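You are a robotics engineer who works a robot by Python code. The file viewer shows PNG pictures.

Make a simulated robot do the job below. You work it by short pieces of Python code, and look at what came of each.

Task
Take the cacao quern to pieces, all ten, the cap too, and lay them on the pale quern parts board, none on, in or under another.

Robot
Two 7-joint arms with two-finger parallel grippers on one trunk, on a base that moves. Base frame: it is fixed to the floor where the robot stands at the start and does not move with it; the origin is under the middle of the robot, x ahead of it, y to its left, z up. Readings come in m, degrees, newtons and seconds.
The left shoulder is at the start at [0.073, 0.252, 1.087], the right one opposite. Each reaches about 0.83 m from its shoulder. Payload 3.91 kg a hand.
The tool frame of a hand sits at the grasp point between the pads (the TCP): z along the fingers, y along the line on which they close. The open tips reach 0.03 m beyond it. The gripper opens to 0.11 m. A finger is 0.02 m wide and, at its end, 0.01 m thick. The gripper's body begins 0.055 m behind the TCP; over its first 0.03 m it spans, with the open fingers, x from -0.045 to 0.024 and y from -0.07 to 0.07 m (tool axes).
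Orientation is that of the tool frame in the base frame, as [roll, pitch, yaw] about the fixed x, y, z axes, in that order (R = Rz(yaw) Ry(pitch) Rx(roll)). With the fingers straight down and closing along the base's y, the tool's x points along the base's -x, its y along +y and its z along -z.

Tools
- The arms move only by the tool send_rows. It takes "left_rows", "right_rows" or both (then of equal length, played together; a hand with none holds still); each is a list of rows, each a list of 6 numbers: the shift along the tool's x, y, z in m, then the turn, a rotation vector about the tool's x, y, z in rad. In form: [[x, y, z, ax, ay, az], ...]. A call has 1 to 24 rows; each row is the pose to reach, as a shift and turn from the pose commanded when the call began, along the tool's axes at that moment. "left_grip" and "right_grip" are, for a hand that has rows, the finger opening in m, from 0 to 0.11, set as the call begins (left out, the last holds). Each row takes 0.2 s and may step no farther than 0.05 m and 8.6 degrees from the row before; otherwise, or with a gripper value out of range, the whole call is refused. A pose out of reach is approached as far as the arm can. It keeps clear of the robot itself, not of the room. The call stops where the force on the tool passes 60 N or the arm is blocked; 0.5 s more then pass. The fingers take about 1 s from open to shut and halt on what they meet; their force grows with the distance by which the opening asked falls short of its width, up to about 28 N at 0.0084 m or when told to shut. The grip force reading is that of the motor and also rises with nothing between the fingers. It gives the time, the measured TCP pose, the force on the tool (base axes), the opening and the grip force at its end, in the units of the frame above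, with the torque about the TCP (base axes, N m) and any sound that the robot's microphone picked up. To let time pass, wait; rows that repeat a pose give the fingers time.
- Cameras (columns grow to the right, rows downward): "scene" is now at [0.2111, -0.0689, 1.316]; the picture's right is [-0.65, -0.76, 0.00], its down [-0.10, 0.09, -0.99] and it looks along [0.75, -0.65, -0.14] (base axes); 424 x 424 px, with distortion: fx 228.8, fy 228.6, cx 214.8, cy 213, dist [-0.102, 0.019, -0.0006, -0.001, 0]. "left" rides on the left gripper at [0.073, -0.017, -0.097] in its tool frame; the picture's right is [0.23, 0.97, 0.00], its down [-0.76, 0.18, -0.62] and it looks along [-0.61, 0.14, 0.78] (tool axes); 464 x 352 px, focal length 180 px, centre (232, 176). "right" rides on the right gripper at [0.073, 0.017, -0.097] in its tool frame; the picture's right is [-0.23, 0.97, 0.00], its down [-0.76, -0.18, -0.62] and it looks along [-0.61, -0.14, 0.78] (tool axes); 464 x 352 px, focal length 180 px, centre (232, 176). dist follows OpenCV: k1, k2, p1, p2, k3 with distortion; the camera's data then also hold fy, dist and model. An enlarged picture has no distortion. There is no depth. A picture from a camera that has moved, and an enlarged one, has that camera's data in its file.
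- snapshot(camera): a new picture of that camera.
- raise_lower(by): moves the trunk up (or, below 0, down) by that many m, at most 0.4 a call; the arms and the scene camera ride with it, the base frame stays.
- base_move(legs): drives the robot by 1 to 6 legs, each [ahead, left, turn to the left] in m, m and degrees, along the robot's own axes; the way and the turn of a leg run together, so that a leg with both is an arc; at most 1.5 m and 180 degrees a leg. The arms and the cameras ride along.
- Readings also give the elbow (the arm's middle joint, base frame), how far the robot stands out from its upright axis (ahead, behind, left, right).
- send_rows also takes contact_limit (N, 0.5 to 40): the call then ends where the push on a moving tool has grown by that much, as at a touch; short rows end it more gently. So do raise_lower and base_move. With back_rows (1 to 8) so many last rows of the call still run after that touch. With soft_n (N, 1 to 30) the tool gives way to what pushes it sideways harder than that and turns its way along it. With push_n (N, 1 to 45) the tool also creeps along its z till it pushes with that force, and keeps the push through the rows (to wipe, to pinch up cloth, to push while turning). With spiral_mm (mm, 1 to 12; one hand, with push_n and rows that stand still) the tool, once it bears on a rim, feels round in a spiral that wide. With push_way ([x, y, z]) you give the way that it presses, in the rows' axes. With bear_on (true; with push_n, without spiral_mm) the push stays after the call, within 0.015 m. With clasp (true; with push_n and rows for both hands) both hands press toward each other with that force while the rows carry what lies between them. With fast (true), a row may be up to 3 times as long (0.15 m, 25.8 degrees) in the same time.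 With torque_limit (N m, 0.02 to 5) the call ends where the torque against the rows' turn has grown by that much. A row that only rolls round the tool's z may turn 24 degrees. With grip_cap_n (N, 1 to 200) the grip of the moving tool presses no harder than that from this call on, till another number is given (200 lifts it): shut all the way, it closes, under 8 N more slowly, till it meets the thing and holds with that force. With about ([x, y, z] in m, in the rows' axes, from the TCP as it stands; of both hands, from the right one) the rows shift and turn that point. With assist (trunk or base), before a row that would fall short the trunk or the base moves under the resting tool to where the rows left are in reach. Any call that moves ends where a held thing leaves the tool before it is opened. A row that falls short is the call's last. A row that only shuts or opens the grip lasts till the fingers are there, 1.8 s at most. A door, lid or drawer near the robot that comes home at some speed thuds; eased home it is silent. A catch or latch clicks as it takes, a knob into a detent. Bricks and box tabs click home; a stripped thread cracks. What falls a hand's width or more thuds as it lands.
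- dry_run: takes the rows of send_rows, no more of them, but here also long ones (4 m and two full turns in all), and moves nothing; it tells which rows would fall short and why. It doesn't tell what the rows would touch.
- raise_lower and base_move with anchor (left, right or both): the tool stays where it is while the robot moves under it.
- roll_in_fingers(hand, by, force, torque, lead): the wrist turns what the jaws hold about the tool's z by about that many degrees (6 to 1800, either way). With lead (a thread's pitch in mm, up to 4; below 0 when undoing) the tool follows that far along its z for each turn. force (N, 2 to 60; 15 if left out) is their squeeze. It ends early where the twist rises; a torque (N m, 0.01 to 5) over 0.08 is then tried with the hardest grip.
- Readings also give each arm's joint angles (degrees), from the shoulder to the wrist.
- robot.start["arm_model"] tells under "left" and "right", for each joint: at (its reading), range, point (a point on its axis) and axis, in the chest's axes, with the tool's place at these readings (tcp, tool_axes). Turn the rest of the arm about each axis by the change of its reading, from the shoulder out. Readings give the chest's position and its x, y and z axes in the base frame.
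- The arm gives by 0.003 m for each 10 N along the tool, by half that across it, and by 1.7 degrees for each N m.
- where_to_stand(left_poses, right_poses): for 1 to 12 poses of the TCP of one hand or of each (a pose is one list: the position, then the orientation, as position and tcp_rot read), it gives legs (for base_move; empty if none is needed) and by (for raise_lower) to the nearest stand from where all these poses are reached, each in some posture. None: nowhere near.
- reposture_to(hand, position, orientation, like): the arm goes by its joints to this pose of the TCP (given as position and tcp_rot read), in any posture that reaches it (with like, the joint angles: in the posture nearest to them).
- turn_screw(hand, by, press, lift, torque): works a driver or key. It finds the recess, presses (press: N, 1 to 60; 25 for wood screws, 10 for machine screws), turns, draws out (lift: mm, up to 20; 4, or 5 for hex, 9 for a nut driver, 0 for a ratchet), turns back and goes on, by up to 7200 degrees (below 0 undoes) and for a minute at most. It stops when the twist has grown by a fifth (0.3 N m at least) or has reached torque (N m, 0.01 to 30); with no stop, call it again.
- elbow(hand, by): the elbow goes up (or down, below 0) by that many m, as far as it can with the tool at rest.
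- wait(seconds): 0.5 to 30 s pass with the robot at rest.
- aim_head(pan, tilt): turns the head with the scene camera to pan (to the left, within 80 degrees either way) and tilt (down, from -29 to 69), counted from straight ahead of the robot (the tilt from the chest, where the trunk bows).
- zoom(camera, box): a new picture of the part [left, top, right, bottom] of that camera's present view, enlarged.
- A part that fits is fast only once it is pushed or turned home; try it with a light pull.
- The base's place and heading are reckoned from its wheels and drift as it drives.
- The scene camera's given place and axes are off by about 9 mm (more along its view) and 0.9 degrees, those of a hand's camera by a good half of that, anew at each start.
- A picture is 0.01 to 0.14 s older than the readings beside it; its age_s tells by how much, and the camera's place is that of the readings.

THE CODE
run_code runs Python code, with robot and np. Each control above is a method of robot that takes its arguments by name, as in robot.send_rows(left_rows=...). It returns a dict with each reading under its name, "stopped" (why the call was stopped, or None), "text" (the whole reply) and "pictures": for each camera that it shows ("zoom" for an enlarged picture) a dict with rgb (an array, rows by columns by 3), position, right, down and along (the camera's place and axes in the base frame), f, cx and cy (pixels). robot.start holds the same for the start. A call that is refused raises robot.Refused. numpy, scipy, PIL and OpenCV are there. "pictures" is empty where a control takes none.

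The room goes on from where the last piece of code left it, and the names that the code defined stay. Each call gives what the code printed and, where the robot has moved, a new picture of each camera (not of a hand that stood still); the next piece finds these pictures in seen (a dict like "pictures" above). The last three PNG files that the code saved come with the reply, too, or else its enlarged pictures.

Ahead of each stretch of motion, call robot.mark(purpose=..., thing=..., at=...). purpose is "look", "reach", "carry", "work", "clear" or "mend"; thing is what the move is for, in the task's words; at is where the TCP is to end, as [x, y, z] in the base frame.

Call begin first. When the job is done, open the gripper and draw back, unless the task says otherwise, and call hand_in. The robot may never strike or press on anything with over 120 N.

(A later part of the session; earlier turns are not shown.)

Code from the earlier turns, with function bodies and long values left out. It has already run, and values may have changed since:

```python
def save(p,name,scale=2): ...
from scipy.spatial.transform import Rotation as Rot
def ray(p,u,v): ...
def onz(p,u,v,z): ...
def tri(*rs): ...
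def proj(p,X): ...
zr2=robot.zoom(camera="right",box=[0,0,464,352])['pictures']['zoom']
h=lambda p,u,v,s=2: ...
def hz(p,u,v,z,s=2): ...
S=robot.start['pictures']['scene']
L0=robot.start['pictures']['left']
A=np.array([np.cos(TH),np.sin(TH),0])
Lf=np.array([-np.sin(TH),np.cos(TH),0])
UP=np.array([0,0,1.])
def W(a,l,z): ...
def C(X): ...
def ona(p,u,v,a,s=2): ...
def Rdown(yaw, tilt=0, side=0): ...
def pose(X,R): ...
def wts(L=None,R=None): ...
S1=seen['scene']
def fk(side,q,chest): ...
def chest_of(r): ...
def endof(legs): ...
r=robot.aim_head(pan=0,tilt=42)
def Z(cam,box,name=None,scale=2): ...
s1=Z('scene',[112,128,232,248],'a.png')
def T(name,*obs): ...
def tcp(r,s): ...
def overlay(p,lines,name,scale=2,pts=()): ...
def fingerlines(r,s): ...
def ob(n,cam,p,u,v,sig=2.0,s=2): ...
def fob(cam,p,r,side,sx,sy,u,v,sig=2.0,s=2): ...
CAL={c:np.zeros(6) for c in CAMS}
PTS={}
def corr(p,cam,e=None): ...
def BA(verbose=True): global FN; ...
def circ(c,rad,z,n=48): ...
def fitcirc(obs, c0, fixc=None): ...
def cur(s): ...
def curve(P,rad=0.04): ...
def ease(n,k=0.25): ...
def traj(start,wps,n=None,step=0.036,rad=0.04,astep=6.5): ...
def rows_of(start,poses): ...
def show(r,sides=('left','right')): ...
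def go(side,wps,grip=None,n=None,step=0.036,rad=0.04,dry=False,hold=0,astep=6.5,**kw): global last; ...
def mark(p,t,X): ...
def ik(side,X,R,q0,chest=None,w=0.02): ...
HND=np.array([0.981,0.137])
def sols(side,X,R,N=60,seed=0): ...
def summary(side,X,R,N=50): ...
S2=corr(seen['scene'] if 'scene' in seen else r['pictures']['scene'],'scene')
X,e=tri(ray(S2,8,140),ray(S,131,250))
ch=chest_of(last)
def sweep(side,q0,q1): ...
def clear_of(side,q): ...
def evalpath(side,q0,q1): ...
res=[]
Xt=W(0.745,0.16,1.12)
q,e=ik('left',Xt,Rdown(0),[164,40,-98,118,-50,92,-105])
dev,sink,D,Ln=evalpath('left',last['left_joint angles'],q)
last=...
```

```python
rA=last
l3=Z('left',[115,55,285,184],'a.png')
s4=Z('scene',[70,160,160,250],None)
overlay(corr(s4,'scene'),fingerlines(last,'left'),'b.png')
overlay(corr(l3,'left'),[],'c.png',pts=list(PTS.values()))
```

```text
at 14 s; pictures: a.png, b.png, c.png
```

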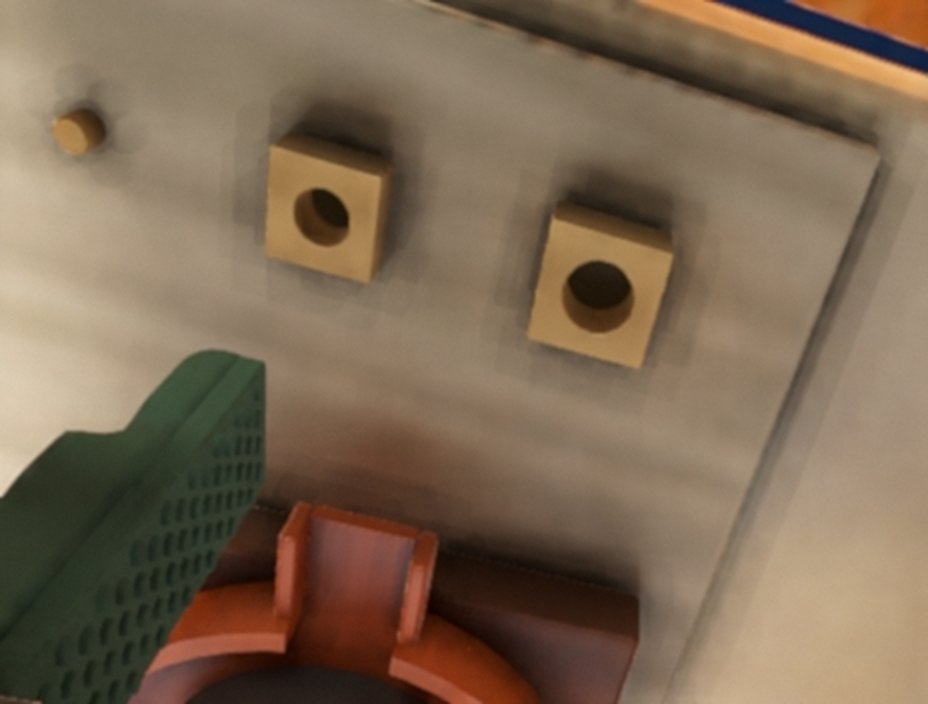

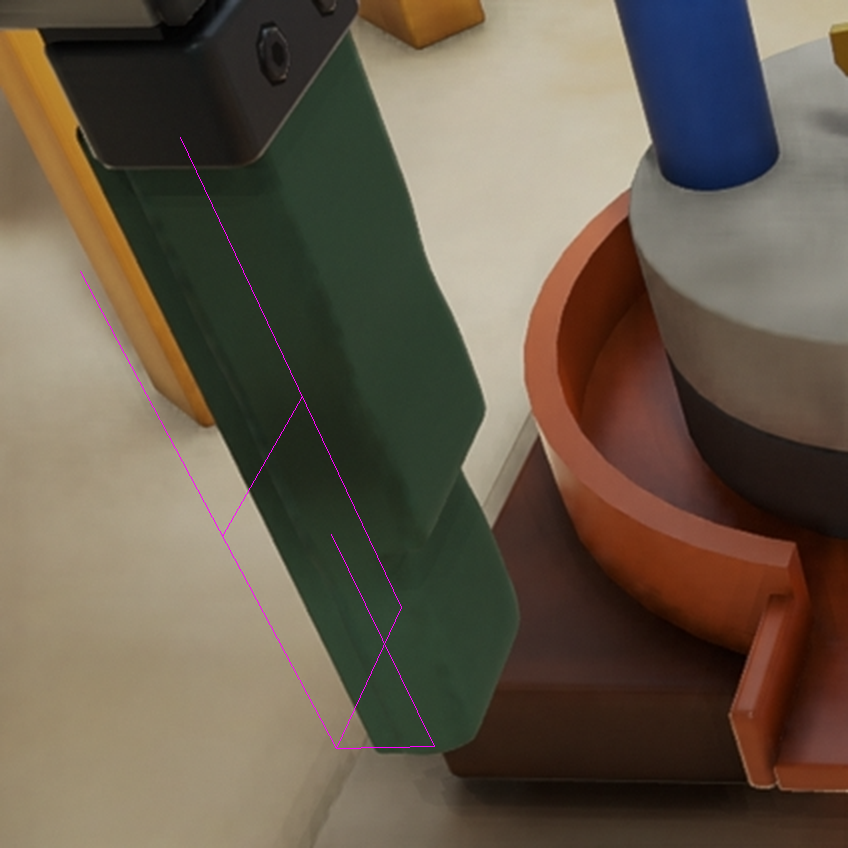

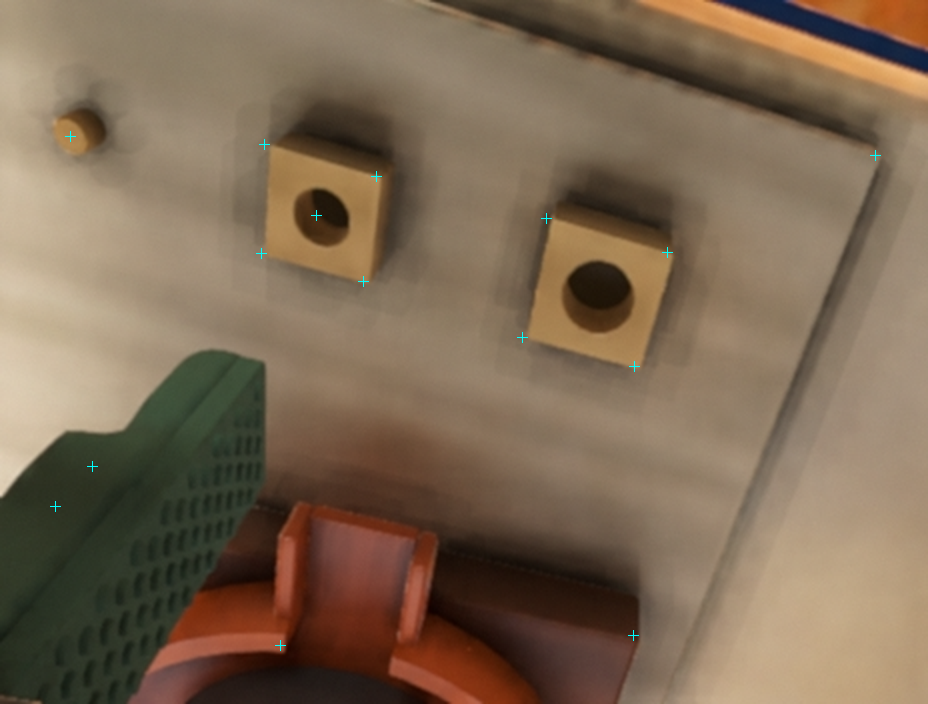

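```python
for n,uv in {'pin':(73,135),'b2FR':(270,146),'b2FL':(382,177),'b2BL':(369,282),'b2BR':(267,255),'b2h':(321,216),'b1FR':(552,218),'b1FL':(672,253),'b1BL':(640,368),'b1BR':(528,338),'boardFL':(878,154),'baseFLtop':(637,638),'gapR':(284,651)}.items(): ob(n,'left',l3,*uv)
fob('scene',s4,rA,'left',1,-1,377,752,4)
BA()
sc=corr(s1,'scene')
print(ona(sc,186,76,PTS['spindle']@A+0.002))
mark("reach","cap",W(*HND,1.125))
go('left',[(W(HND[0]-0.03,HND[1]+0.003,1.135),Rdown(0)),(W(*HND,1.125),None)],dry=True)
```

```text
scene [-6.2147  1.14   12.9182] [-0.7321 -0.3269  0.9356]
left [-0.1085  2.507  -5.722 ] [ 0.1976  0.4097 -0.0961]
right [1.236  1.6151 0.3095] [ 0.2484  0.8002 -0.2141]
fn [-0.3304  0.4954  0.176 ] rms 0.5718057525925325
b1BL [0.7857 0.1731 0.9309] [0.9 0.7 1.6]
b1BR [0.7845 0.138  0.9309] [0.9 0.7 1.6]
b1FL [0.7506 0.1746 0.9308] [0.9 0.6 1.6]
b1FR [0.7492 0.1391 0.9309] [0.8 0.6 1.6]
b2BL [0.7793 0.0898 0.9292] [0.8 0.6 1.6]
b2BR [0.7783 0.0605 0.929 ] [0.8 0.6 1.6]
b2FL [0.7498 0.0915 0.929 ] [0.8 0.6 1.6]
b2FR [0.7489 0.0614 0.9288] [0.8 0.6 1.6]
b2h [0.764  0.0755 0.929 ] [0.8 0.6 1.6]
baseFLtop [0.8806 0.195  0.9402] [1.2 0.9 1.8]
baseFRbot [ 0.8728 -0.0027  0.911 ] [1.1 1.1 1.8]
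baseFRtop [ 0.8726 -0.0026  0.9401] [1.1 1.  1.8]
boardFL [0.7156 0.2283 0.9106] [0.9 0.7 1.7]
gapR [0.8879 0.0786 0.9721] [1.  0.8 1.7]
hopper [0.9709 0.0478 1.0534] [1.3 1.1 1.7]
pin [0.7614 0.006  0.9199] [0.8 0.7 1.7]
spindle [0.9745 0.0909 1.0301] [1.  1.  1.7]
finger res [ 0.2  1.6 -0.5 -0.4  0.7 -0.7 -0.3 -0.2 -0.3  0.5  0.7  0.4 -0.3 -0.9
 -0.   0.1  0.  -0.2]
[0.9765 0.1371 1.08  ]
9 every row is in reach
at 14 s; pictures: scene
```

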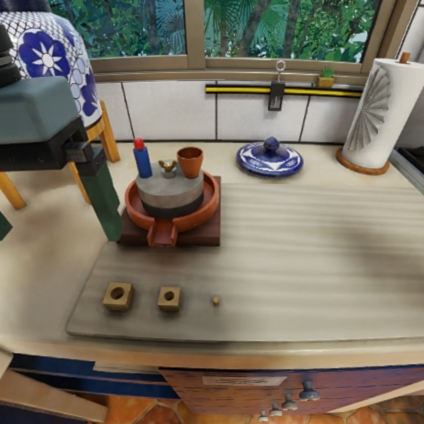

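```python
HND=np.array([0.9775,0.1375])
mark("reach","cap",W(*HND,1.125))
go('left',[(W(HND[0]-0.04,HND[1]+0.003,1.135),Rdown(0)),(W(*HND,1.125),None)],grip=0.04)
rB=last
l4=Z('left',[150,70,310,191],'a.png')
s5=Z('scene',[105,100,215,210],'b.png')
```

```text
t 16.3 stopped: None
left alz [0.9771 0.1394 1.1259] zdir [ 0.    -0.009 -1.   ] F [ 0.2 -0.5 -0.1] M [-0.03  0.02  0.03] w 0.0405 gf 0.1 
   q [146.6, 16.4, -96.6, 56.6, -69.1, 104.1, -138.4] elbow [0.737 0.315 1.23 ]
  | left joints allow a turn about the tool's z of: [30.0, -320.0]
at 16 s; pictures: scene, left, a.png, b.png
```

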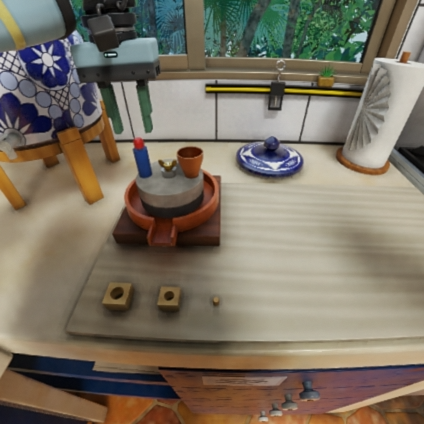

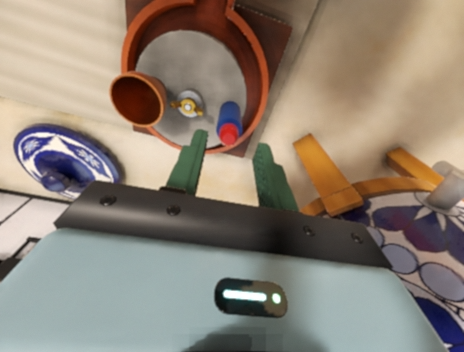

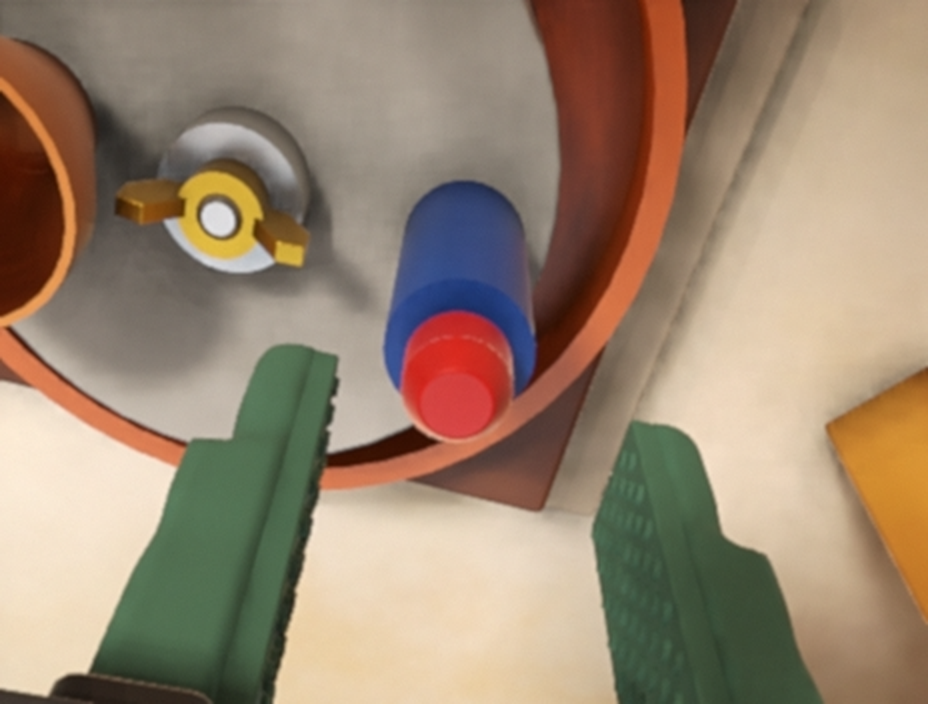

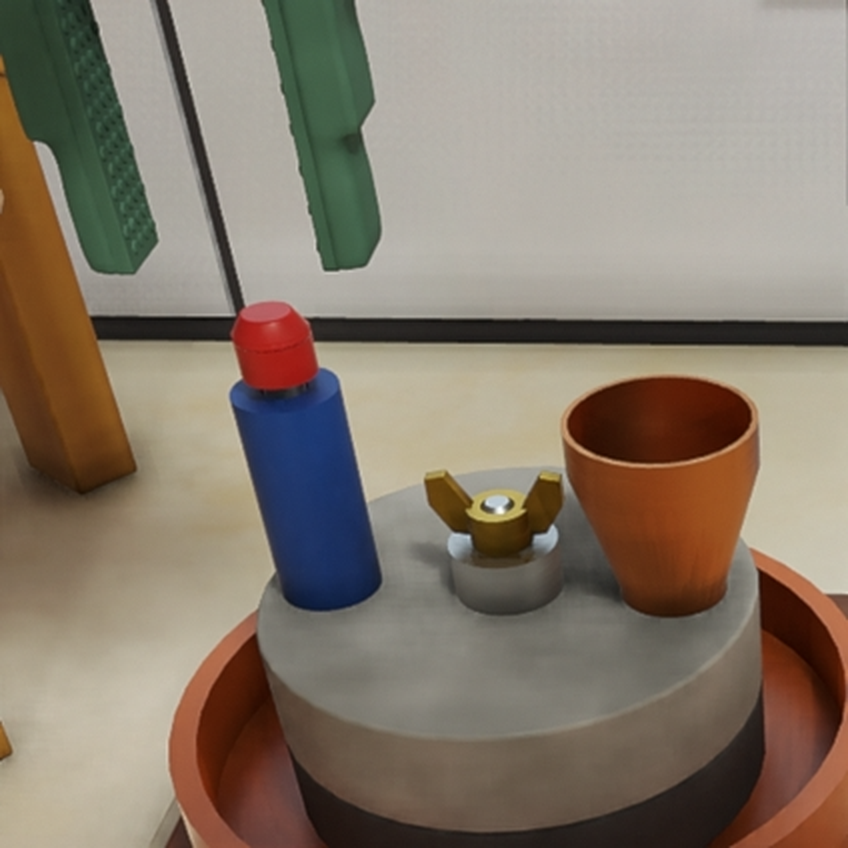

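```python
ob('cap','left',l4,456,405); ob('cap','scene',s5,266,312); 
ob('spindle','left',l4,218,217); ob('spindle','scene',s5,497,502)
fob('left',l4,rB,'left',1,-1,338,356); fob('left',l4,rB,'left',1,1,633,421); fob('left',l4,rB,'left',-1,1,594,532)
fob('scene',s5,rB,'left',1,1,135,274); fob('scene',s5,rB,'left',-1,1,158,241); fob('scene',s5,rB,'left',1,-1,324,270)
BA()
l5=Z('left',[95,0,305,160],'a.png')
lc=corr(l4,'left'); sc=corr(s5,'scene')
zc_=PTS['cap'][2]
for n,(u,v) in {'capBotFront':(280,389),'capShoulderFront':(275,351)}.items(): print(n,ona(sc,u,v,PTS['cap']@A-0.009))
print('slvTopFront',ona(sc,288,412,PTS['cap']@A-0.013),'slvBotFront',ona(sc,334,609,PTS['cap']@A-0.013))
```

```text
scene [-3.8546  2.5732 11.1275] [-0.3762 -0.54    1.1026]
left [-0.1674  2.2741 -7.6835] [ 0.0079  0.3728 -0.1029]
right [ 1.5952  1.5657 -1.6348] [ 0.1296  0.6852 -0.2235]
fn [-0.1919  1.2318  0.1951] rms 0.6191448438989079
b1BL [0.7856 0.1728 0.9321] [0.7 0.6 1.2]
b1BR [0.7845 0.1375 0.932 ] [0.7 0.6 1.1]
b1FL [0.7505 0.1742 0.9319] [0.7 0.5 1.2]
b1FR [0.7491 0.1387 0.932 ] [0.6 0.5 1.2]
b2BL [0.7793 0.0892 0.9302] [0.6 0.5 1.2]
b2BR [0.7783 0.0599 0.9299] [0.6 0.5 1.1]
b2FL [0.7497 0.091  0.9299] [0.6 0.5 1.2]
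b2FR [0.7488 0.0608 0.9297] [0.6 0.5 1.2]
b2h [0.764  0.0749 0.93  ] [0.6 0.5 1.2]
baseFLtop [0.8808 0.1947 0.9418] [1.  0.7 1.2]
baseFRbot [ 0.8729 -0.0034  0.9122] [0.9 0.9 1.2]
baseFRtop [ 0.8725 -0.0033  0.9416] [0.8 0.8 1.2]
boardFL [0.7155 0.228  0.9118] [0.7 0.6 1.3]
cap [0.9777 0.1369 1.0817] [0.5 0.4 1. ]
gapR [0.888  0.0779 0.9735] [0.8 0.7 1.2]
hopper [0.9708 0.0468 1.0553] [1.1 0.9 1.1]
pin [0.7613 0.0054 0.921 ] [0.6 0.6 1.2]
spindle [0.975  0.0901 1.032 ] [0.5 0.4 0.9]
finger res [ 0.7  1.8  0.  -0.2  1.6 -0.7  0.5 -0.2 -0.4  0.5  0.8  0.4 -0.3 -0.9
  0.   0.1  0.3 -0.2 -1.4  0.3 -0.9 -0.4 -1.6 -0.7 -1.   0.6  0.3 -0.3
  0.1 -0.6]
capBotFront [0.9687 0.1352 1.0668]
capShoulderFront [0.9687 0.134  1.0762]
slvTopFront [0.9647 0.1333 1.0629] slvBotFront [0.9647 0.1349 1.0079]
at 16 s; pictures: a.png
```

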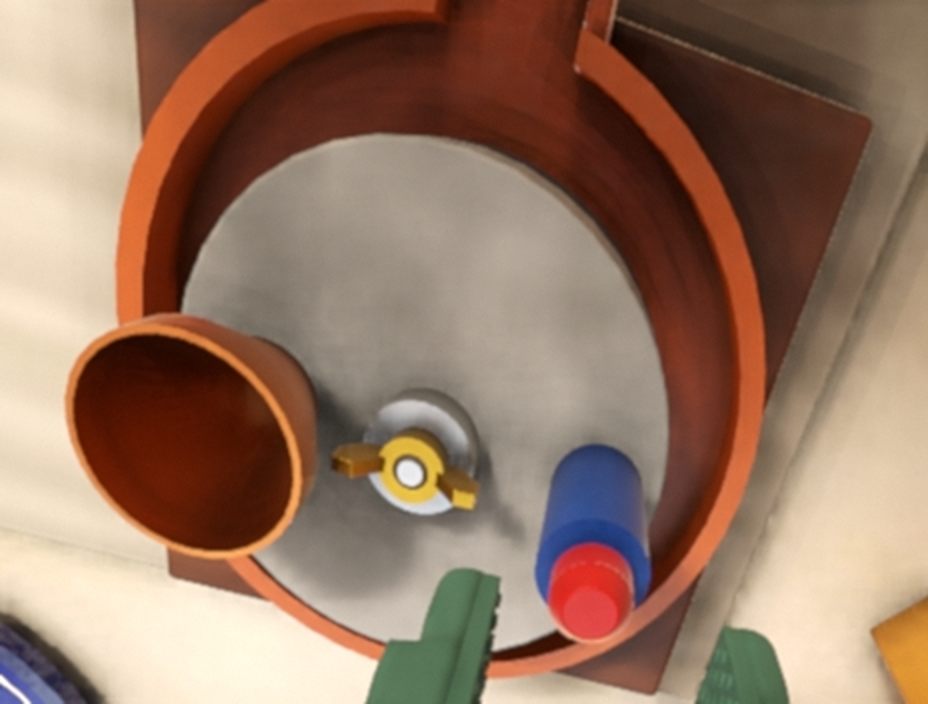

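```python
HND=C(PTS['cap'])[:2]
Xg=W(*HND,1.0965)
mark("reach","cap",Xg)
go('left',[(Xg,Rdown(0))],n=4)
def grip(side,w,n=1,**kw):
    global last
    last=robot.send_rows(**{side+'_rows':[[0]*6]*n,side+'_grip':w},**kw); show(last,(side,)); return last
X,_=cur('left')
if np.linalg.norm((X-Xg)[:2])<0.0012: grip('left',0.0)
Z('scene',[105,100,215,210],'b.png');
```

```text
t 17.4 stopped: None
left alz [0.977  0.1372 1.0948] zdir [ 0.002 -0.    -1.   ] F [-0.  -0.3  0.1] M [-0.01 -0.01  0.01] w 0.0405 gf 0.0 
   q [144.4, 18.0, -97.1, 61.3, -70.4, 101.2, -136.0] elbow [0.743 0.322 1.214]
  | left joints allow a turn about the tool's z of: [30.0, -320.0]
t 18.2 stopped: None
left alz [0.9769 0.137  1.0948] zdir [ 0.002 -0.    -1.   ] F [ 0.2 -0.7  0.8] M [-0.01  0.01 -0.01] w 0.0171 gf 27.9 
   q [144.4, 18.0, -97.1, 61.3, -70.4, 101.2, -136.0] elbow [0.743 0.322 1.214]
  | left joints allow a turn about the tool's z of: [30.0, -320.0]
at 18 s; pictures: scene, left, b.png
```

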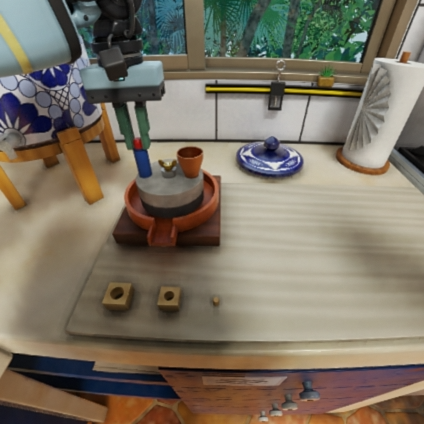

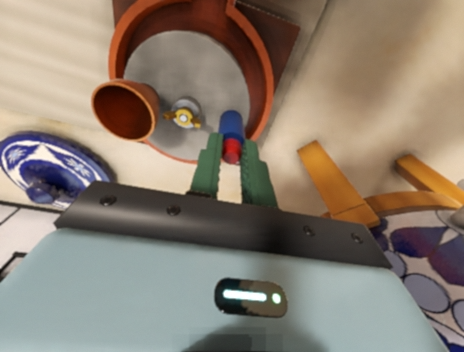

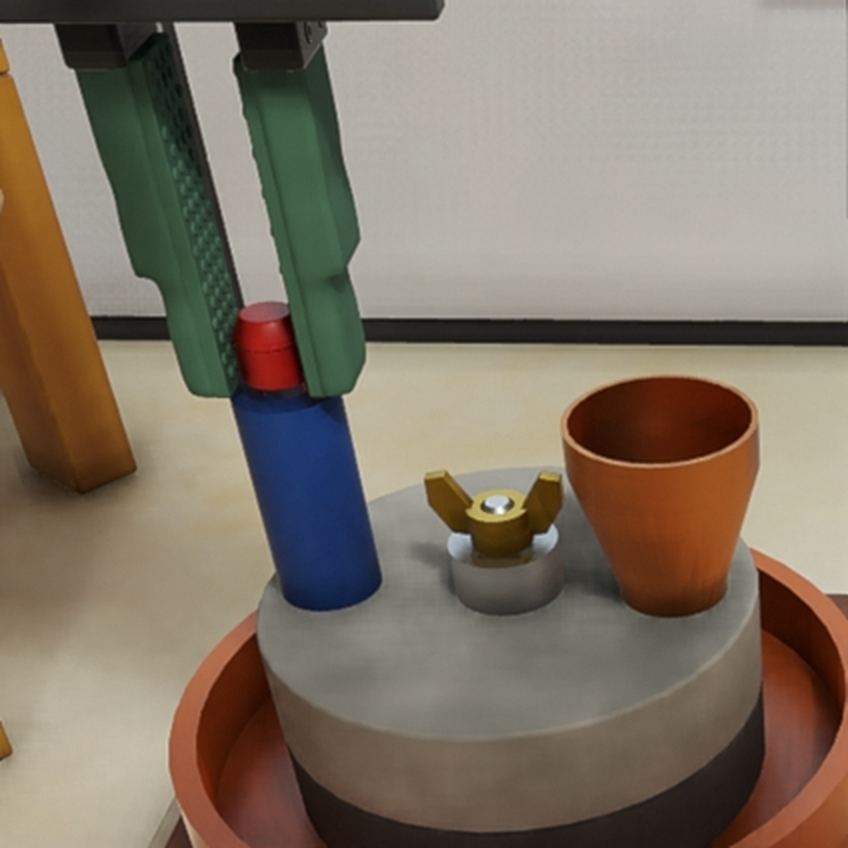

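```python
def rel(side,d,n,rot=None,hold=0,grip=None,lin=False,**kw):
    global last
    X,R=cur(side); f=np.arange(1,n+1)/n if lin else ease(n)
    rv=np.zeros(3) if rot is None else np.array(rot)
    rows=[list(map(float,np.r_[R.inv().apply(W(*d)*t),rv*t])) for t in f]; rows+=[rows[-1]]*hold
    a={side+'_rows':rows}
    if grip is not None: a[side+'_grip']=grip
    last=robot.send_rows(**a,**kw); show(last,(side,)); return last
mark("work","cap",cur('left')[0]+UP*0.02)
rel('left',(0,0,0.02),6,contact_limit=14,lin=True)
Z('scene',[105,100,215,210],'b.png');
```

```text
t 19.8 stopped: None
left alz [0.9785 0.136  1.1159] zdir [-0.002  0.002 -1.   ] F [-0.7  0.2 -0.5] M [0.03 0.1  0.01] w 0.0171 gf 27.5 
   q [146.8, 16.2, -98.4, 57.4, -68.3, 102.8, -138.0] elbow [0.737 0.312 1.228]
  | left joints allow a turn about the tool's z of: [30.0, -320.0]
at 20 s; pictures: scene, left, b.png
```

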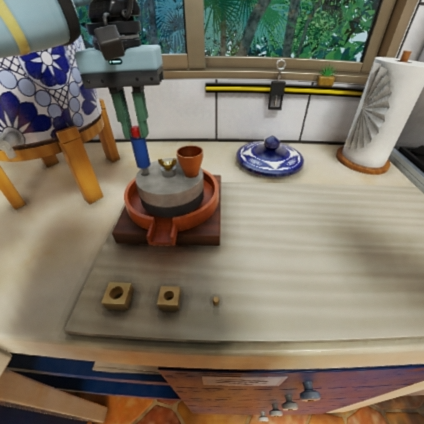

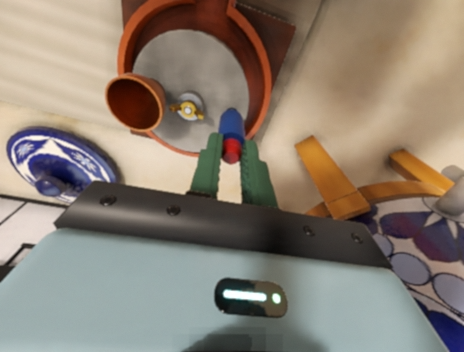

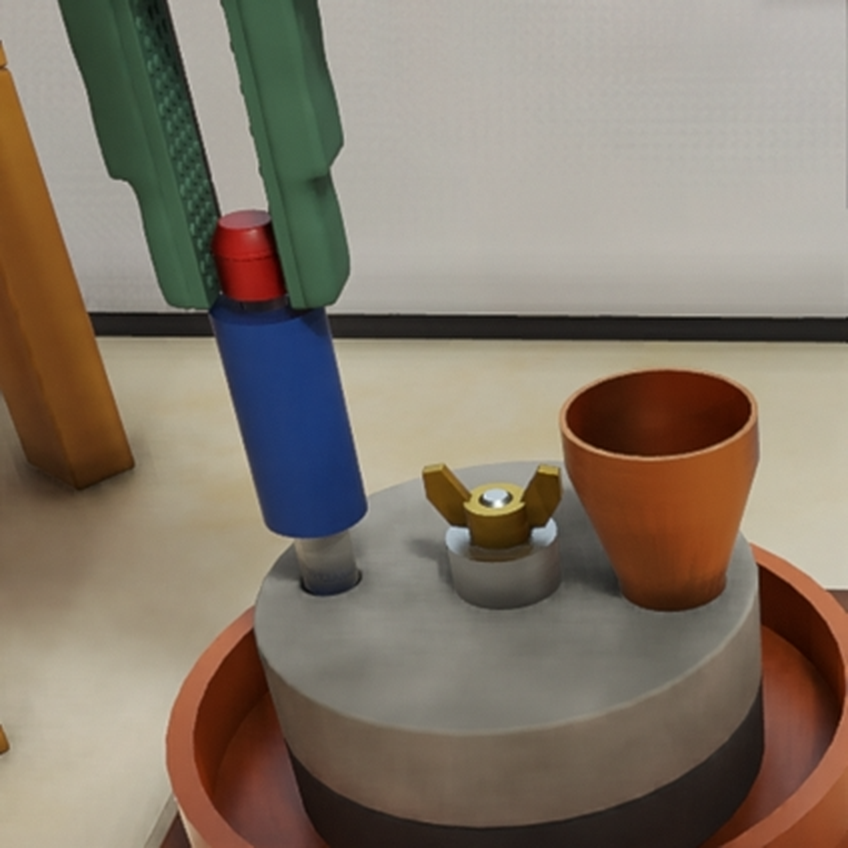

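```python
ch=chest_of(last); print(C(ch[0]),last['trunk travel left (down, up)'])
MP=np.array([0.82,0.03])
q=last['left_joint angles']
for z_ in (1.15,1.2):
    q,e=ik('left',W(*MP,z_),Rdown(0),q); print(q.round(0),round(e,2))
for yaw in (45,60,75):
    print('yaw',yaw); summary('right',W(*MP,1.045),Rdown(yaw,90),40)
print('lay'); summary('right',W(0.78,-0.08,0.945),Rdown(45,0),40)
print('hopper'); summary('right',W(0.971,0.047,1.07),Rdown(35,20),40)
```

```text
[ 0.4245 -0.0005  1.0964] [-0.351, 0.163]
[ 157.   16.  -93.   87.  -55.   98. -107.] 0.0
[ 160.   13.  -91.   79.  -53.  104. -110.] 0.0
yaw 45
    7 [ 127.   31. -105.  137.  -12.  -62.  103.] elbow [ 0.739 -0.401  1.111]
    0 [  39.  -23.  -25.  137. -163.   71.  157.] elbow [ 0.51  -0.111  0.791]
    0 [-66. 147.  87. 137.  -9. -59.  90.] elbow [ 0.733 -0.41   1.05 ]
yaw 60
    11 [  69.   23.  -45.  133. -147.   44. -159.] elbow [ 0.653 -0.367  0.855]
    11 [ 123.   39. -101.  133.  -17.  -35.  104.] elbow [ 0.717 -0.439  1.092]
    5 [-51. 142.  73. 133. 158.  37. -68.] elbow [ 0.719 -0.435  1.117]
    2 [-43. 145.  64. 133. -28. -40. 123.] elbow [ 0.72  -0.423  1.154]
yaw 75
    19 [ 124.   41. -102.  125.  -49.  -13.  136.] elbow [ 0.709 -0.452  1.095]
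    17 [ 148.   32. -130.  125.  112.   33.  -13.] elbow [ 0.71  -0.41   1.206]
    8 [-55. 139.  77. 125. -51. -13. 139.] elbow [ 0.709 -0.451  1.101]
    8 [-58. 138.  81. 125. 136.  11. -50.] elbow [ 0.708 -0.453  1.087]
lay
    27 [ 133.   28.  -94.  117.  -80.   87. -137.] elbow [ 0.741 -0.386  1.147]
    16 [119.  28. -79. 117.  93. -99.  45.] elbow [ 0.748 -0.383  1.083]
hopper
    27 [135.   4. -83.  66.  91. -86.  29.] elbow [ 0.763 -0.246  1.174]
    21 [ 137.    4.  -86.   66.  -87.   84. -151.] elbow [ 0.76  -0.247  1.182]
at 20 s; pictures: none, as the robot has not moved
```

```python
def meet(foot,yaw,tilt):
    Rr=Rdown(yaw,tilt); up=-Rr.apply([1,0,0]); ax=np.cross(UP,up); ang=np.arcsin(np.linalg.norm(ax))
    Rl=Rot.from_rotvec(ax/np.linalg.norm(ax)*ang)*Rdown(0)
    return Rr,Rl,up
def evalR(q0,q1):
    q0=np.array(q0);q1=np.array(q1); Xs=[]; lo=9; amax=0; lmax=-9
    for t in np.linspace(0,1,15):
        X,Rt,P=fk('right',q0*(1-t)+q1*t,ch); Xs.append(X)
        pts=[C(X+Rt@np.array(v)) for v in [(0,.065,.03),(0,-.065,.03),(.095,0,-.1)]]+[C(P[5])-UP*0.06,C(P[3])-UP*0.06]
        lo=min(lo,min(p[2] for p in pts)); amax=max(amax,max(p[0] for p in pts)); lmax=max(lmax,max(p[1] for p in pts))
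    Xs=np.array(Xs); e=Xs[-1]-Xs[0]; tt=np.clip((Xs-Xs[0])@e/(e@e),0,1); dev=np.linalg.norm(Xs-Xs[0]-tt[:,None]*e,axis=1).max()
    return np.round([dev,min(Xs[0,2],Xs[-1,2])-Xs[:,2].min(),lo,amax,lmax],3)
foot=W(0.82,0.03,1.05)
for yaw,tilt in [(60,60),(70,60),(80,60),(70,70),(80,50)]:
    Rr,Rl,up=meet(foot,yaw,tilt)
    ql,el=ik('left',foot+up*0.10,Rl,last['left_joint angles']); ql2,el2=ik('left',foot+up*0.15,Rl,ql)
    qr,er=ik('right',foot-Rr.apply([0,0,0.018]),Rr,[140,30,-105,115,70,-50,30])
    print(yaw,tilt,'L',ql.round(0),ql2.round(0),round(el2,1),'R',qr.round(0),round(er,1))
    for back in (0.07,0.11):
      for s1_ in (125,150):
        qp,ep=ik('right',foot-Rr.apply([0,0,back]),Rr,[s1_,30,-95-(s1_-125),115,80,-50,30])
        print('     pre',back,qp.round(0),round(ep,1),evalR(last['right_joint angles'],qp))
```

```text
60 60 L [ 145.   31.  -88.   87.  -44.   90. -117.] [ 148.   30.  -87.   78.  -42.   97. -120.] 0.0 R [134.  38. -90. 131.  60. -42.  53.] 0.0
     pre 0.07 [131.  45. -80. 136.  69. -48.  45.] 0.0 [0.184 0.004 1.012 0.901 0.032]
     pre 0.07 [ 149.   45. -100.  136.   68.  -35.   53.] 0.0 [0.183 0.    1.027 0.906 0.032]
     pre 0.11 [135.  52. -79. 139.  77. -47.  42.] 0.0 [0.164 0.004 1.024 0.878 0.002]
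     pre 0.11 [ 157.   52. -102.  139.   78.  -33.   46.] 0.0 [0.161 0.    1.036 0.882 0.002]
70 60 L [ 145.   34.  -87.   93.  -46.   85. -116.] [ 148.   34.  -86.   86.  -44.   92. -118.] 0.0 R [137.  40. -94. 126.  77. -31.  31.] 0.0
     pre 0.07 [130.  48. -81. 130.  86. -40.  22.] 0.0 [0.17  0.    1.013 0.906 0.02 ]
     pre 0.07 [ 150.   47. -103.  130.   91.  -26.   22.] 0.0 [0.162 0.    1.028 0.906 0.02 ]
     pre 0.11 [131.  54. -78. 132.  95. -42.  16.] 0.0 [ 0.151  0.001  1.021  0.885 -0.013]
     pre 0.11 [150.  54. -99. 132. 102. -30.  13.] 0.0 [ 0.143  0.     1.034  0.884 -0.013]
80 60 L [ 146.   37.  -87.   99.  -50.   80. -114.] [ 149.   38.  -85.   93.  -47.   87. -116.] 0.0 R [128.  40. -86. 121.  98. -35.   2.] 0.0
     pre 0.07 [122.  46. -73. 123. 103. -44.  -3.] 0.0 [0.157 0.    1.    0.906 0.007]
     pre 0.07 [135.  48. -89. 123. 111. -35.  -8.] 0.0 [0.147 0.    1.017 0.903 0.007]
     pre 0.11 [122.  52. -69. 124. 110. -48.  -7.] 0.0 [ 0.14   0.     1.008  0.891 -0.027]
     pre 0.11 [136.  54. -86. 124. 119. -39. -13.] 0.0 [ 0.131  0.     1.024  0.887 -0.027]
70 70 L [ 150.   29.  -89.   91.  -50.   89. -112.] [ 153.   28.  -87.   84.  -47.   96. -115.] 0.0 R [127.  43. -90. 129.  60. -26.  39.] 0.0
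     pre 0.07 [124.  52. -82. 134.  74. -29.  27.] 0.0 [0.19  0.003 1.007 0.92  0.017]
     pre 0.07 [ 142.   52. -102.  134.   69.  -18.   36.] 0.0 [0.196 0.    1.019 0.929 0.017]
     pre 0.11 [126.  60. -82. 137.  86. -28.  17.] 0.0 [ 0.166  0.003  1.019  0.896 -0.018]
     pre 0.11 [ 149.   59. -107.  137.   88.  -16.   19.] 0.0 [ 0.165  0.     1.033  0.899 -0.018]
80 50 L [ 141.   44.  -85.  102.  -46.   74. -119.] [ 144.   45.  -83.   96.  -43.   81. -121.] 0.0 R [132.  36. -85. 117. 101. -46.   3.] 0.0
     pre 0.07 [128.  41. -74. 119. 105. -55.   0.] 0.0 [0.154 0.    1.005 0.901 0.011]
     pre 0.07 [141.  43. -90. 119. 114. -45.  -5.] 0.0 [0.142 0.    1.02  0.897 0.011]
     pre 0.11 [129.  45. -70. 119. 111. -59.  -3.] 0.0 [ 0.14   0.002  1.012  0.89  -0.019]
     pre 0.11 [143.  47. -87. 119. 119. -50.  -8.] 0.0 [ 0.129  0.     1.026  0.884 -0.019]
at 20 s; pictures: none, as the robot has not moved
```

```python
Rr,Rl,upv=meet(foot,70,60)
X0,R0_=cur('left'); XL=foot+upv*0.10
mark("carry","handle with the cap",XL)
wp=[(X0+UP*0.035,R0_),(X0+UP*0.04-A*0.06,R0_),(XL,Rl)]
r=go('left',wp,dry=True,rad=0.02)
if 'every row' in r['text']: go('left',wp,rad=0.02,step=0.028)
rC=last
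```

```text
9 every row is in reach
t 22.3 stopped: None
left alz [0.8358 0.0782 1.1349] zdir [-0.167 -0.472 -0.866] F [-0.3  0.5 -0.4] M [ 0.03 -0.    0.  ] w 0.0171 gf 28.1 
   q [143.5, 34.7, -85.3, 93.6, -48.0, 84.7, -114.5] elbow [0.708 0.415 1.203]
  | left joints allow a turn about the tool's z of: [60.0, -300.0]
at 22 s; pictures: scene, left
```

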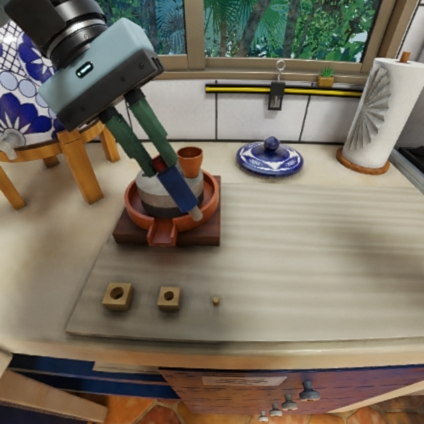

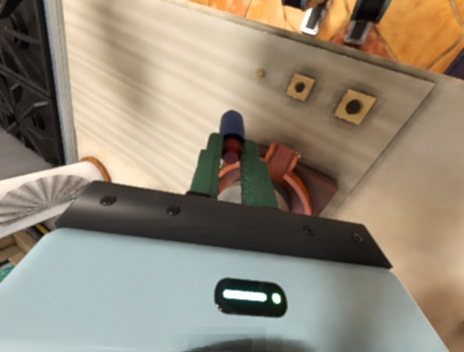

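```python
ch=chest_of(last)
Xp=foot-Rr.apply([0,0,0.085])
qp,ep=ik('right',Xp,Rr,[142,49,-93,131,92,-33,20]); ev=evalR(last['right_joint angles'],qp); print(qp.round(0),ep,ev)
if ev[0]<0.19 and ev[2]>0.99:
    mark("reach","handle peg",Xp)
    last=robot.reposture_to(hand='right',position=list(map(float,Xp)),orientation=list(map(float,Rr.as_euler('xyz',degrees=True))),like=list(map(float,qp)))
    show(last)
rD=last
s6=Z('scene',[130,140,250,260],'a.png')
r4=Z('right',[150,50,330,187],'b.png')
```

```text
[142.  50. -93. 131.  93. -33.  19.] 0.0005250334077615325 [0.157 0.    1.026 0.898 0.007]
t 26.6 stopped: None
left alz [0.836  0.078  1.1351] zdir [-0.165 -0.472 -0.866] F [-0.1 -0.1 -0.7] M [ 0.02 -0.01  0.  ] w 0.0171 gf 28.1 
   q [143.0, 34.7, -85.4, 93.8, -48.2, 84.5, -114.7] elbow [0.71  0.414 1.206]
right alz [ 0.7944 -0.0387  1.092 ] zdir [ 0.292  0.815 -0.5  ] F [ 0.2  0.3 -0.4] M [-0.02 -0.01  0.02] w 0.1101 gf 0.0 
   q [135.9, 50.4, -87.7, 131.0, 90.5, -35.8, 18.9] elbow [ 0.665 -0.489  1.158]
at 27 s; pictures: scene, right, a.png, b.png
```

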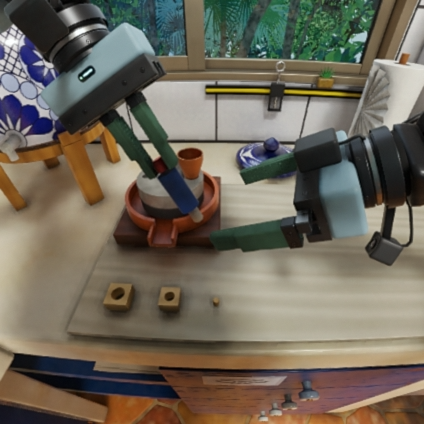

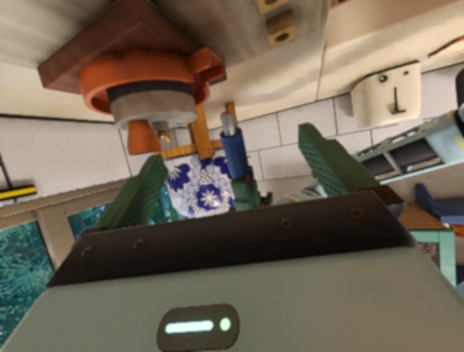

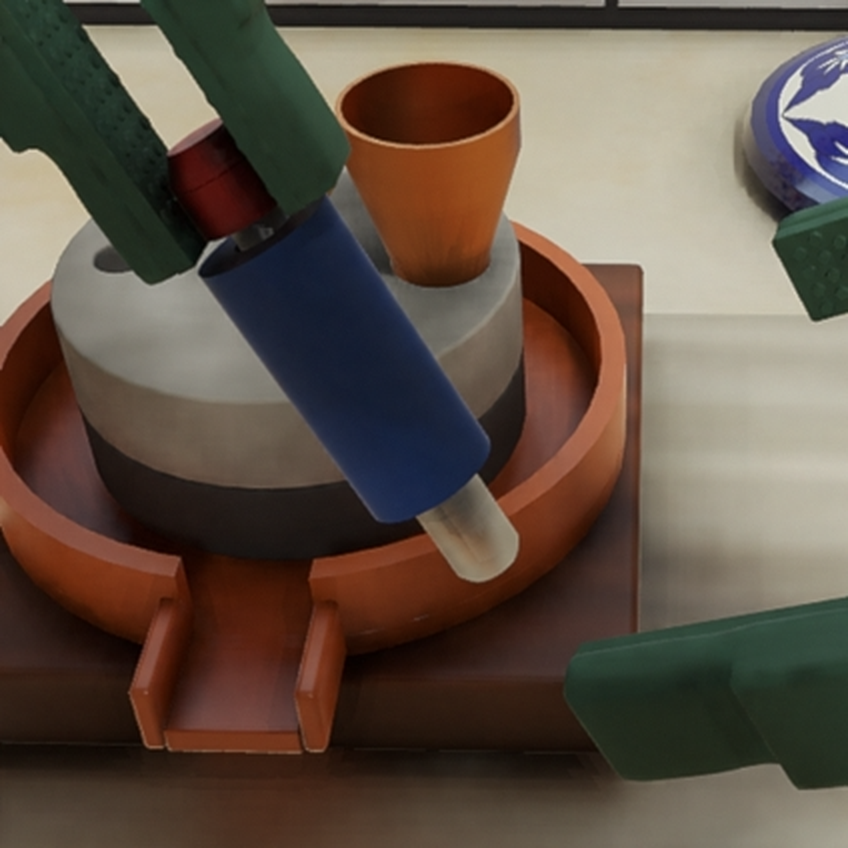

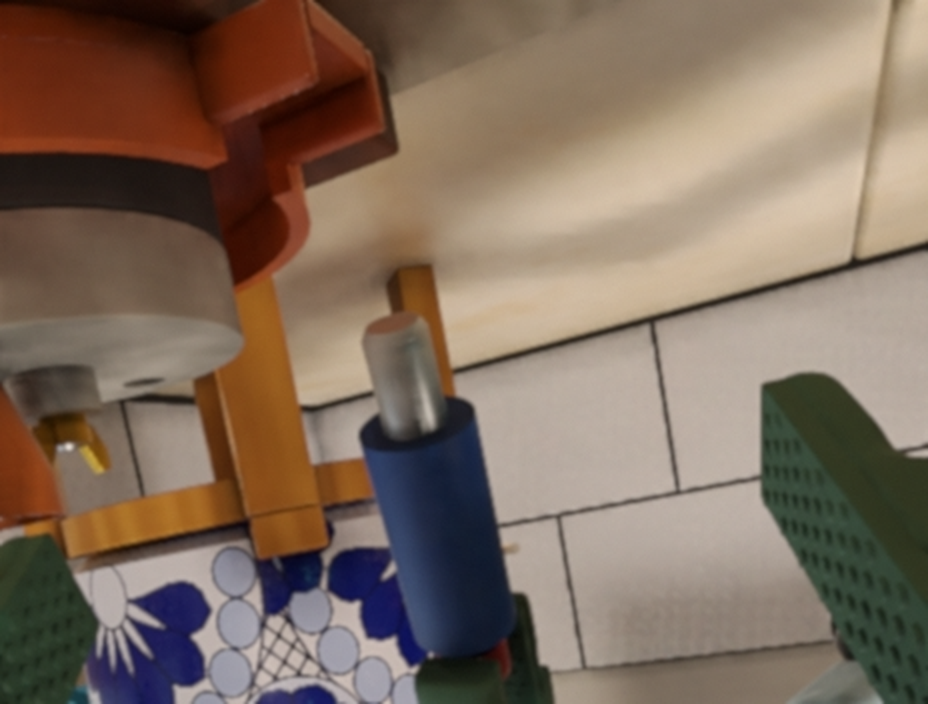

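```python
fob('scene',s6,rD,'right',-1,-1,773,241,4); fob('scene',s6,rD,'right',1,-1,812,321,4)
ob('baseFRtop','scene',s6,637,677,3)
BA(False); print(CAL)
sc=corr(s6,'scene'); rc=corr(r4,'right')
Fb=T('footbot',(sc,493,560),(rc,391,324)); Sb=T('sleevebot',(sc,433,478),(rc,417,425))
XL,RL=cur('left'); XR,RR=cur('right')
for n,X in (('footbot',Fb),('sleevebot',Sb)): print(n,'in left tool',RL.inv().apply(X-XL),'in right tool',RR.inv().apply(X-XR))
print(PTS['spindle']@A,PTS['spindle']@Lf,PTS['spindle'][2])
```

```text
{'scene': array([-0.0045,  0.0017,  0.0106, -0.0064, -0.008 ,  0.0185]), 'left': array([-0.0001,  0.0028, -0.0083, -0.0006,  0.0059, -0.0019]), 'right': array([ 0.0016,  0.0021, -0.0023,  0.0016,  0.0122, -0.0038])}
footbot [0.8173 0.025  1.0401] [0.3 0.3]
sleevebot [0.8203 0.035  1.0592] [0. 0.]
footbot in left tool [ 0.0005 -0.0011  0.1104] in right tool [ 0.0111 -0.      0.0846]
sleevebot in left tool [ 0.0011 -0.0014  0.0887] in right tool [-0.0106  0.0005  0.0841]
0.9751044942159279 0.09014555759273084 1.033072810709487
at 27 s; pictures: none, as the robot has not moved
```

```python
def tool(side,d,n,rot=(0,0,0),grip=None,hold=0,lin=False,dry=False,**kw):
    global last
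    f=np.arange(1,n+1)/n if lin else ease(n)
    rows=[list(map(float,np.r_[np.array(d)*t,np.array(rot)*t])) for t in f]; rows+=[rows[-1]]*hold
    a={side+'_rows':rows}
    if dry: r=robot.dry_run(**a); print(r['text']); return r
    if grip is not None: a[side+'_grip']=grip
    last=robot.send_rows(**a,**kw); show(last); return last
d=(0.003,0.0002,0.0605)
r=tool('right',d,6,dry=True)
if 'every row' in r['text']:
    mark("reach","handle peg",XR+RR.apply(d))
    tool('right',d,6,grip=0.032)
    XR,RR=cur('right')
    for n,X in (('footbot',Fb),('sleevebot',Sb)): print(n,'in right tool',RR.inv().apply(X-XR))
    r5=Z('right',[172,95,292,186],'b.png'); s7=Z('scene',[130,140,250,260],'a.png')
```

```text
every row is in reach
t 28.1 stopped: None
left alz [0.8361 0.0781 1.1353] zdir [-0.166 -0.47  -0.867] F [-0.   0.6 -0.7] M [0.06 0.   0.  ] w 0.0171 gf 27.9 
   q [143.1, 34.7, -85.4, 93.7, -48.2, 84.5, -114.7] elbow [0.71  0.414 1.206]
right alz [0.8126 0.0101 1.0602] zdir [ 0.298  0.813 -0.5  ] F [ 0.1 -0.6  0.1] M [ 0.01 -0.01 -0.03] w 0.0316 gf 0.1 
   q [131.5, 40.8, -89.8, 126.6, 76.6, -34.4, 28.7] elbow [ 0.705 -0.448  1.142]
  | right joints allow a turn about the tool's z of: [150.0, -320.0]
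footbot in right tool [0.0096 0.0007 0.0235]
sleevebot in right tool [-0.0121  0.0013  0.023 ]
at 28 s; pictures: scene, right, b.png, a.png
```

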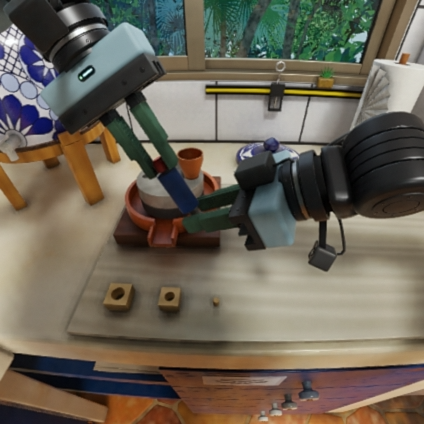

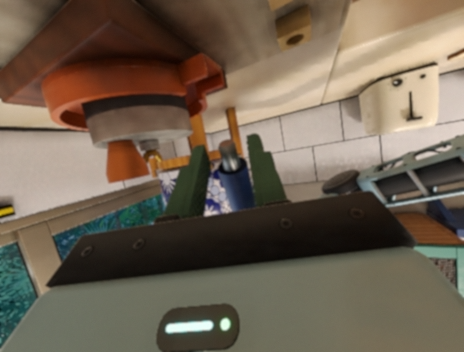

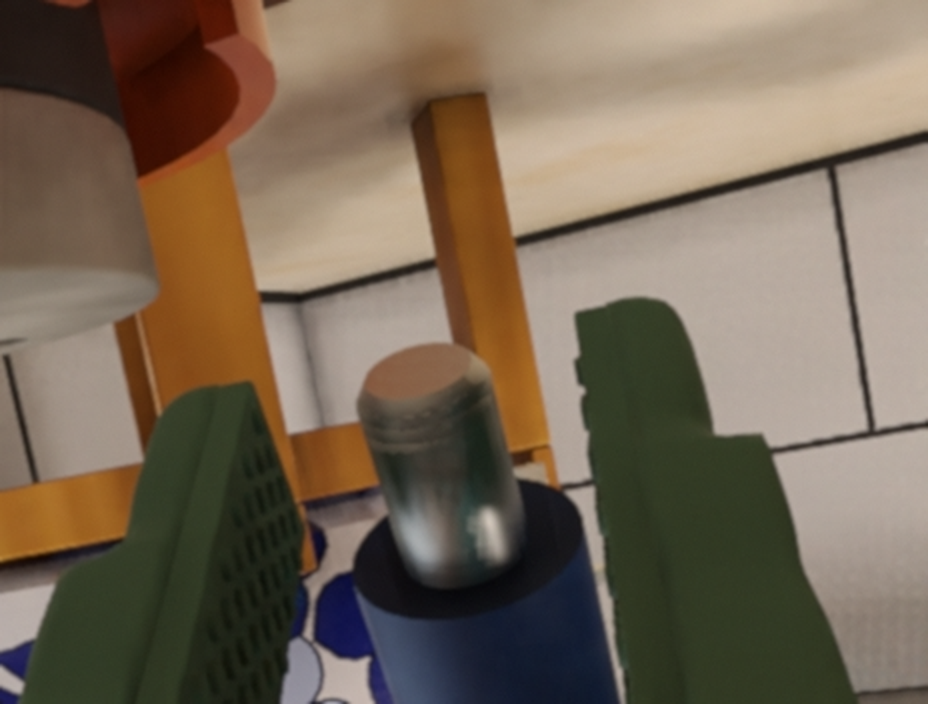

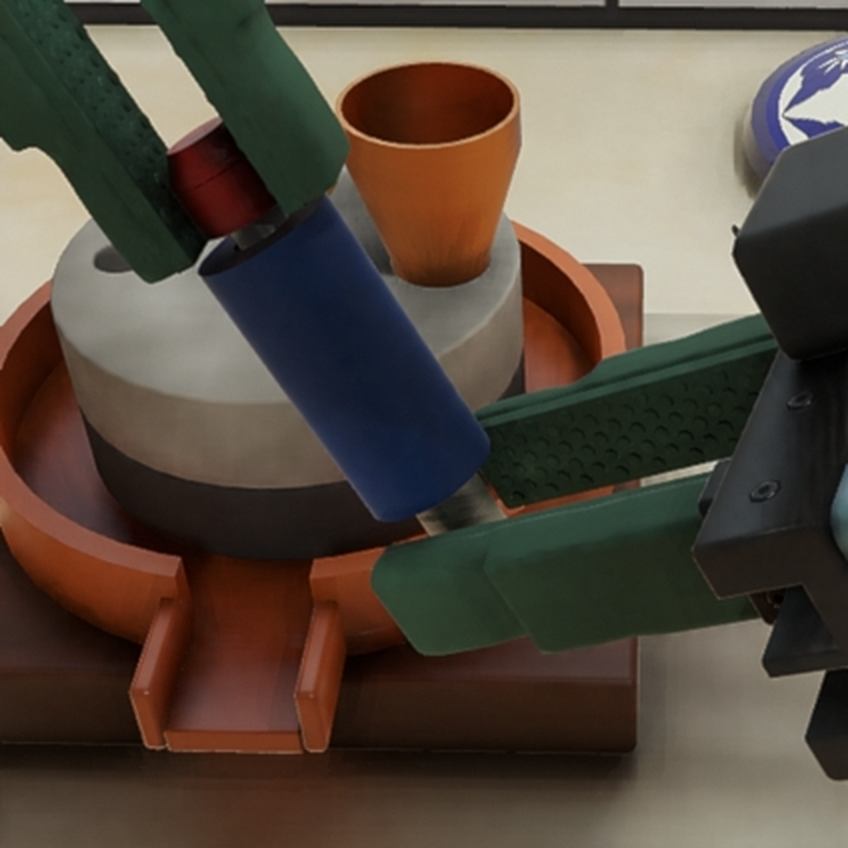

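```python
grip('right',0.0)
if 0.010<last['right_grip_width']<0.016:
    XL,RL=cur('left'); mark("work","cap",XL+RL.apply([0,0,-0.022]))
    tool('left',(0,0,-0.022),8,lin=True,contact_limit=20)
s7=Z('scene',[115,120,235,240],'a.png')
```

```text
t 28.7 stopped: None
right alz [0.8123 0.0102 1.0603] zdir [ 0.298  0.813 -0.5  ] F [-0.4  0.7  0.1] M [0.02 0.01 0.03] w 0.0127 gf 27.8 
   q [131.5, 40.8, -89.8, 126.7, 76.5, -34.4, 28.7] elbow [ 0.702 -0.451  1.145]
  | right joints allow a turn about the tool's z of: [150.0, -320.0]
t 30.7 stopped: None
left alz [0.8407 0.0873 1.1538] zdir [-0.169 -0.47  -0.866] F [ 0.3 -0.4  0.2] M [ 0.02 -0.02 -0.03] w 0.0171 gf 28.5 
   q [144.1, 34.5, -84.1, 90.4, -47.1, 88.0, -116.0] elbow [0.709 0.415 1.214]
right alz [0.8123 0.0101 1.0602] zdir [ 0.298  0.813 -0.5  ] F [ 0.2 -0.2  0.2] M [-0.06 -0.01 -0.02] w 0.0126 gf 27.6 
   q [131.5, 40.8, -89.8, 126.7, 76.6, -34.4, 28.7] elbow [ 0.702 -0.451  1.145]
  | left joints allow a turn about the tool's z of: [60.0, -300.0]
  | heard: pop
at 31 s; pictures: scene, right, left, a.png
```

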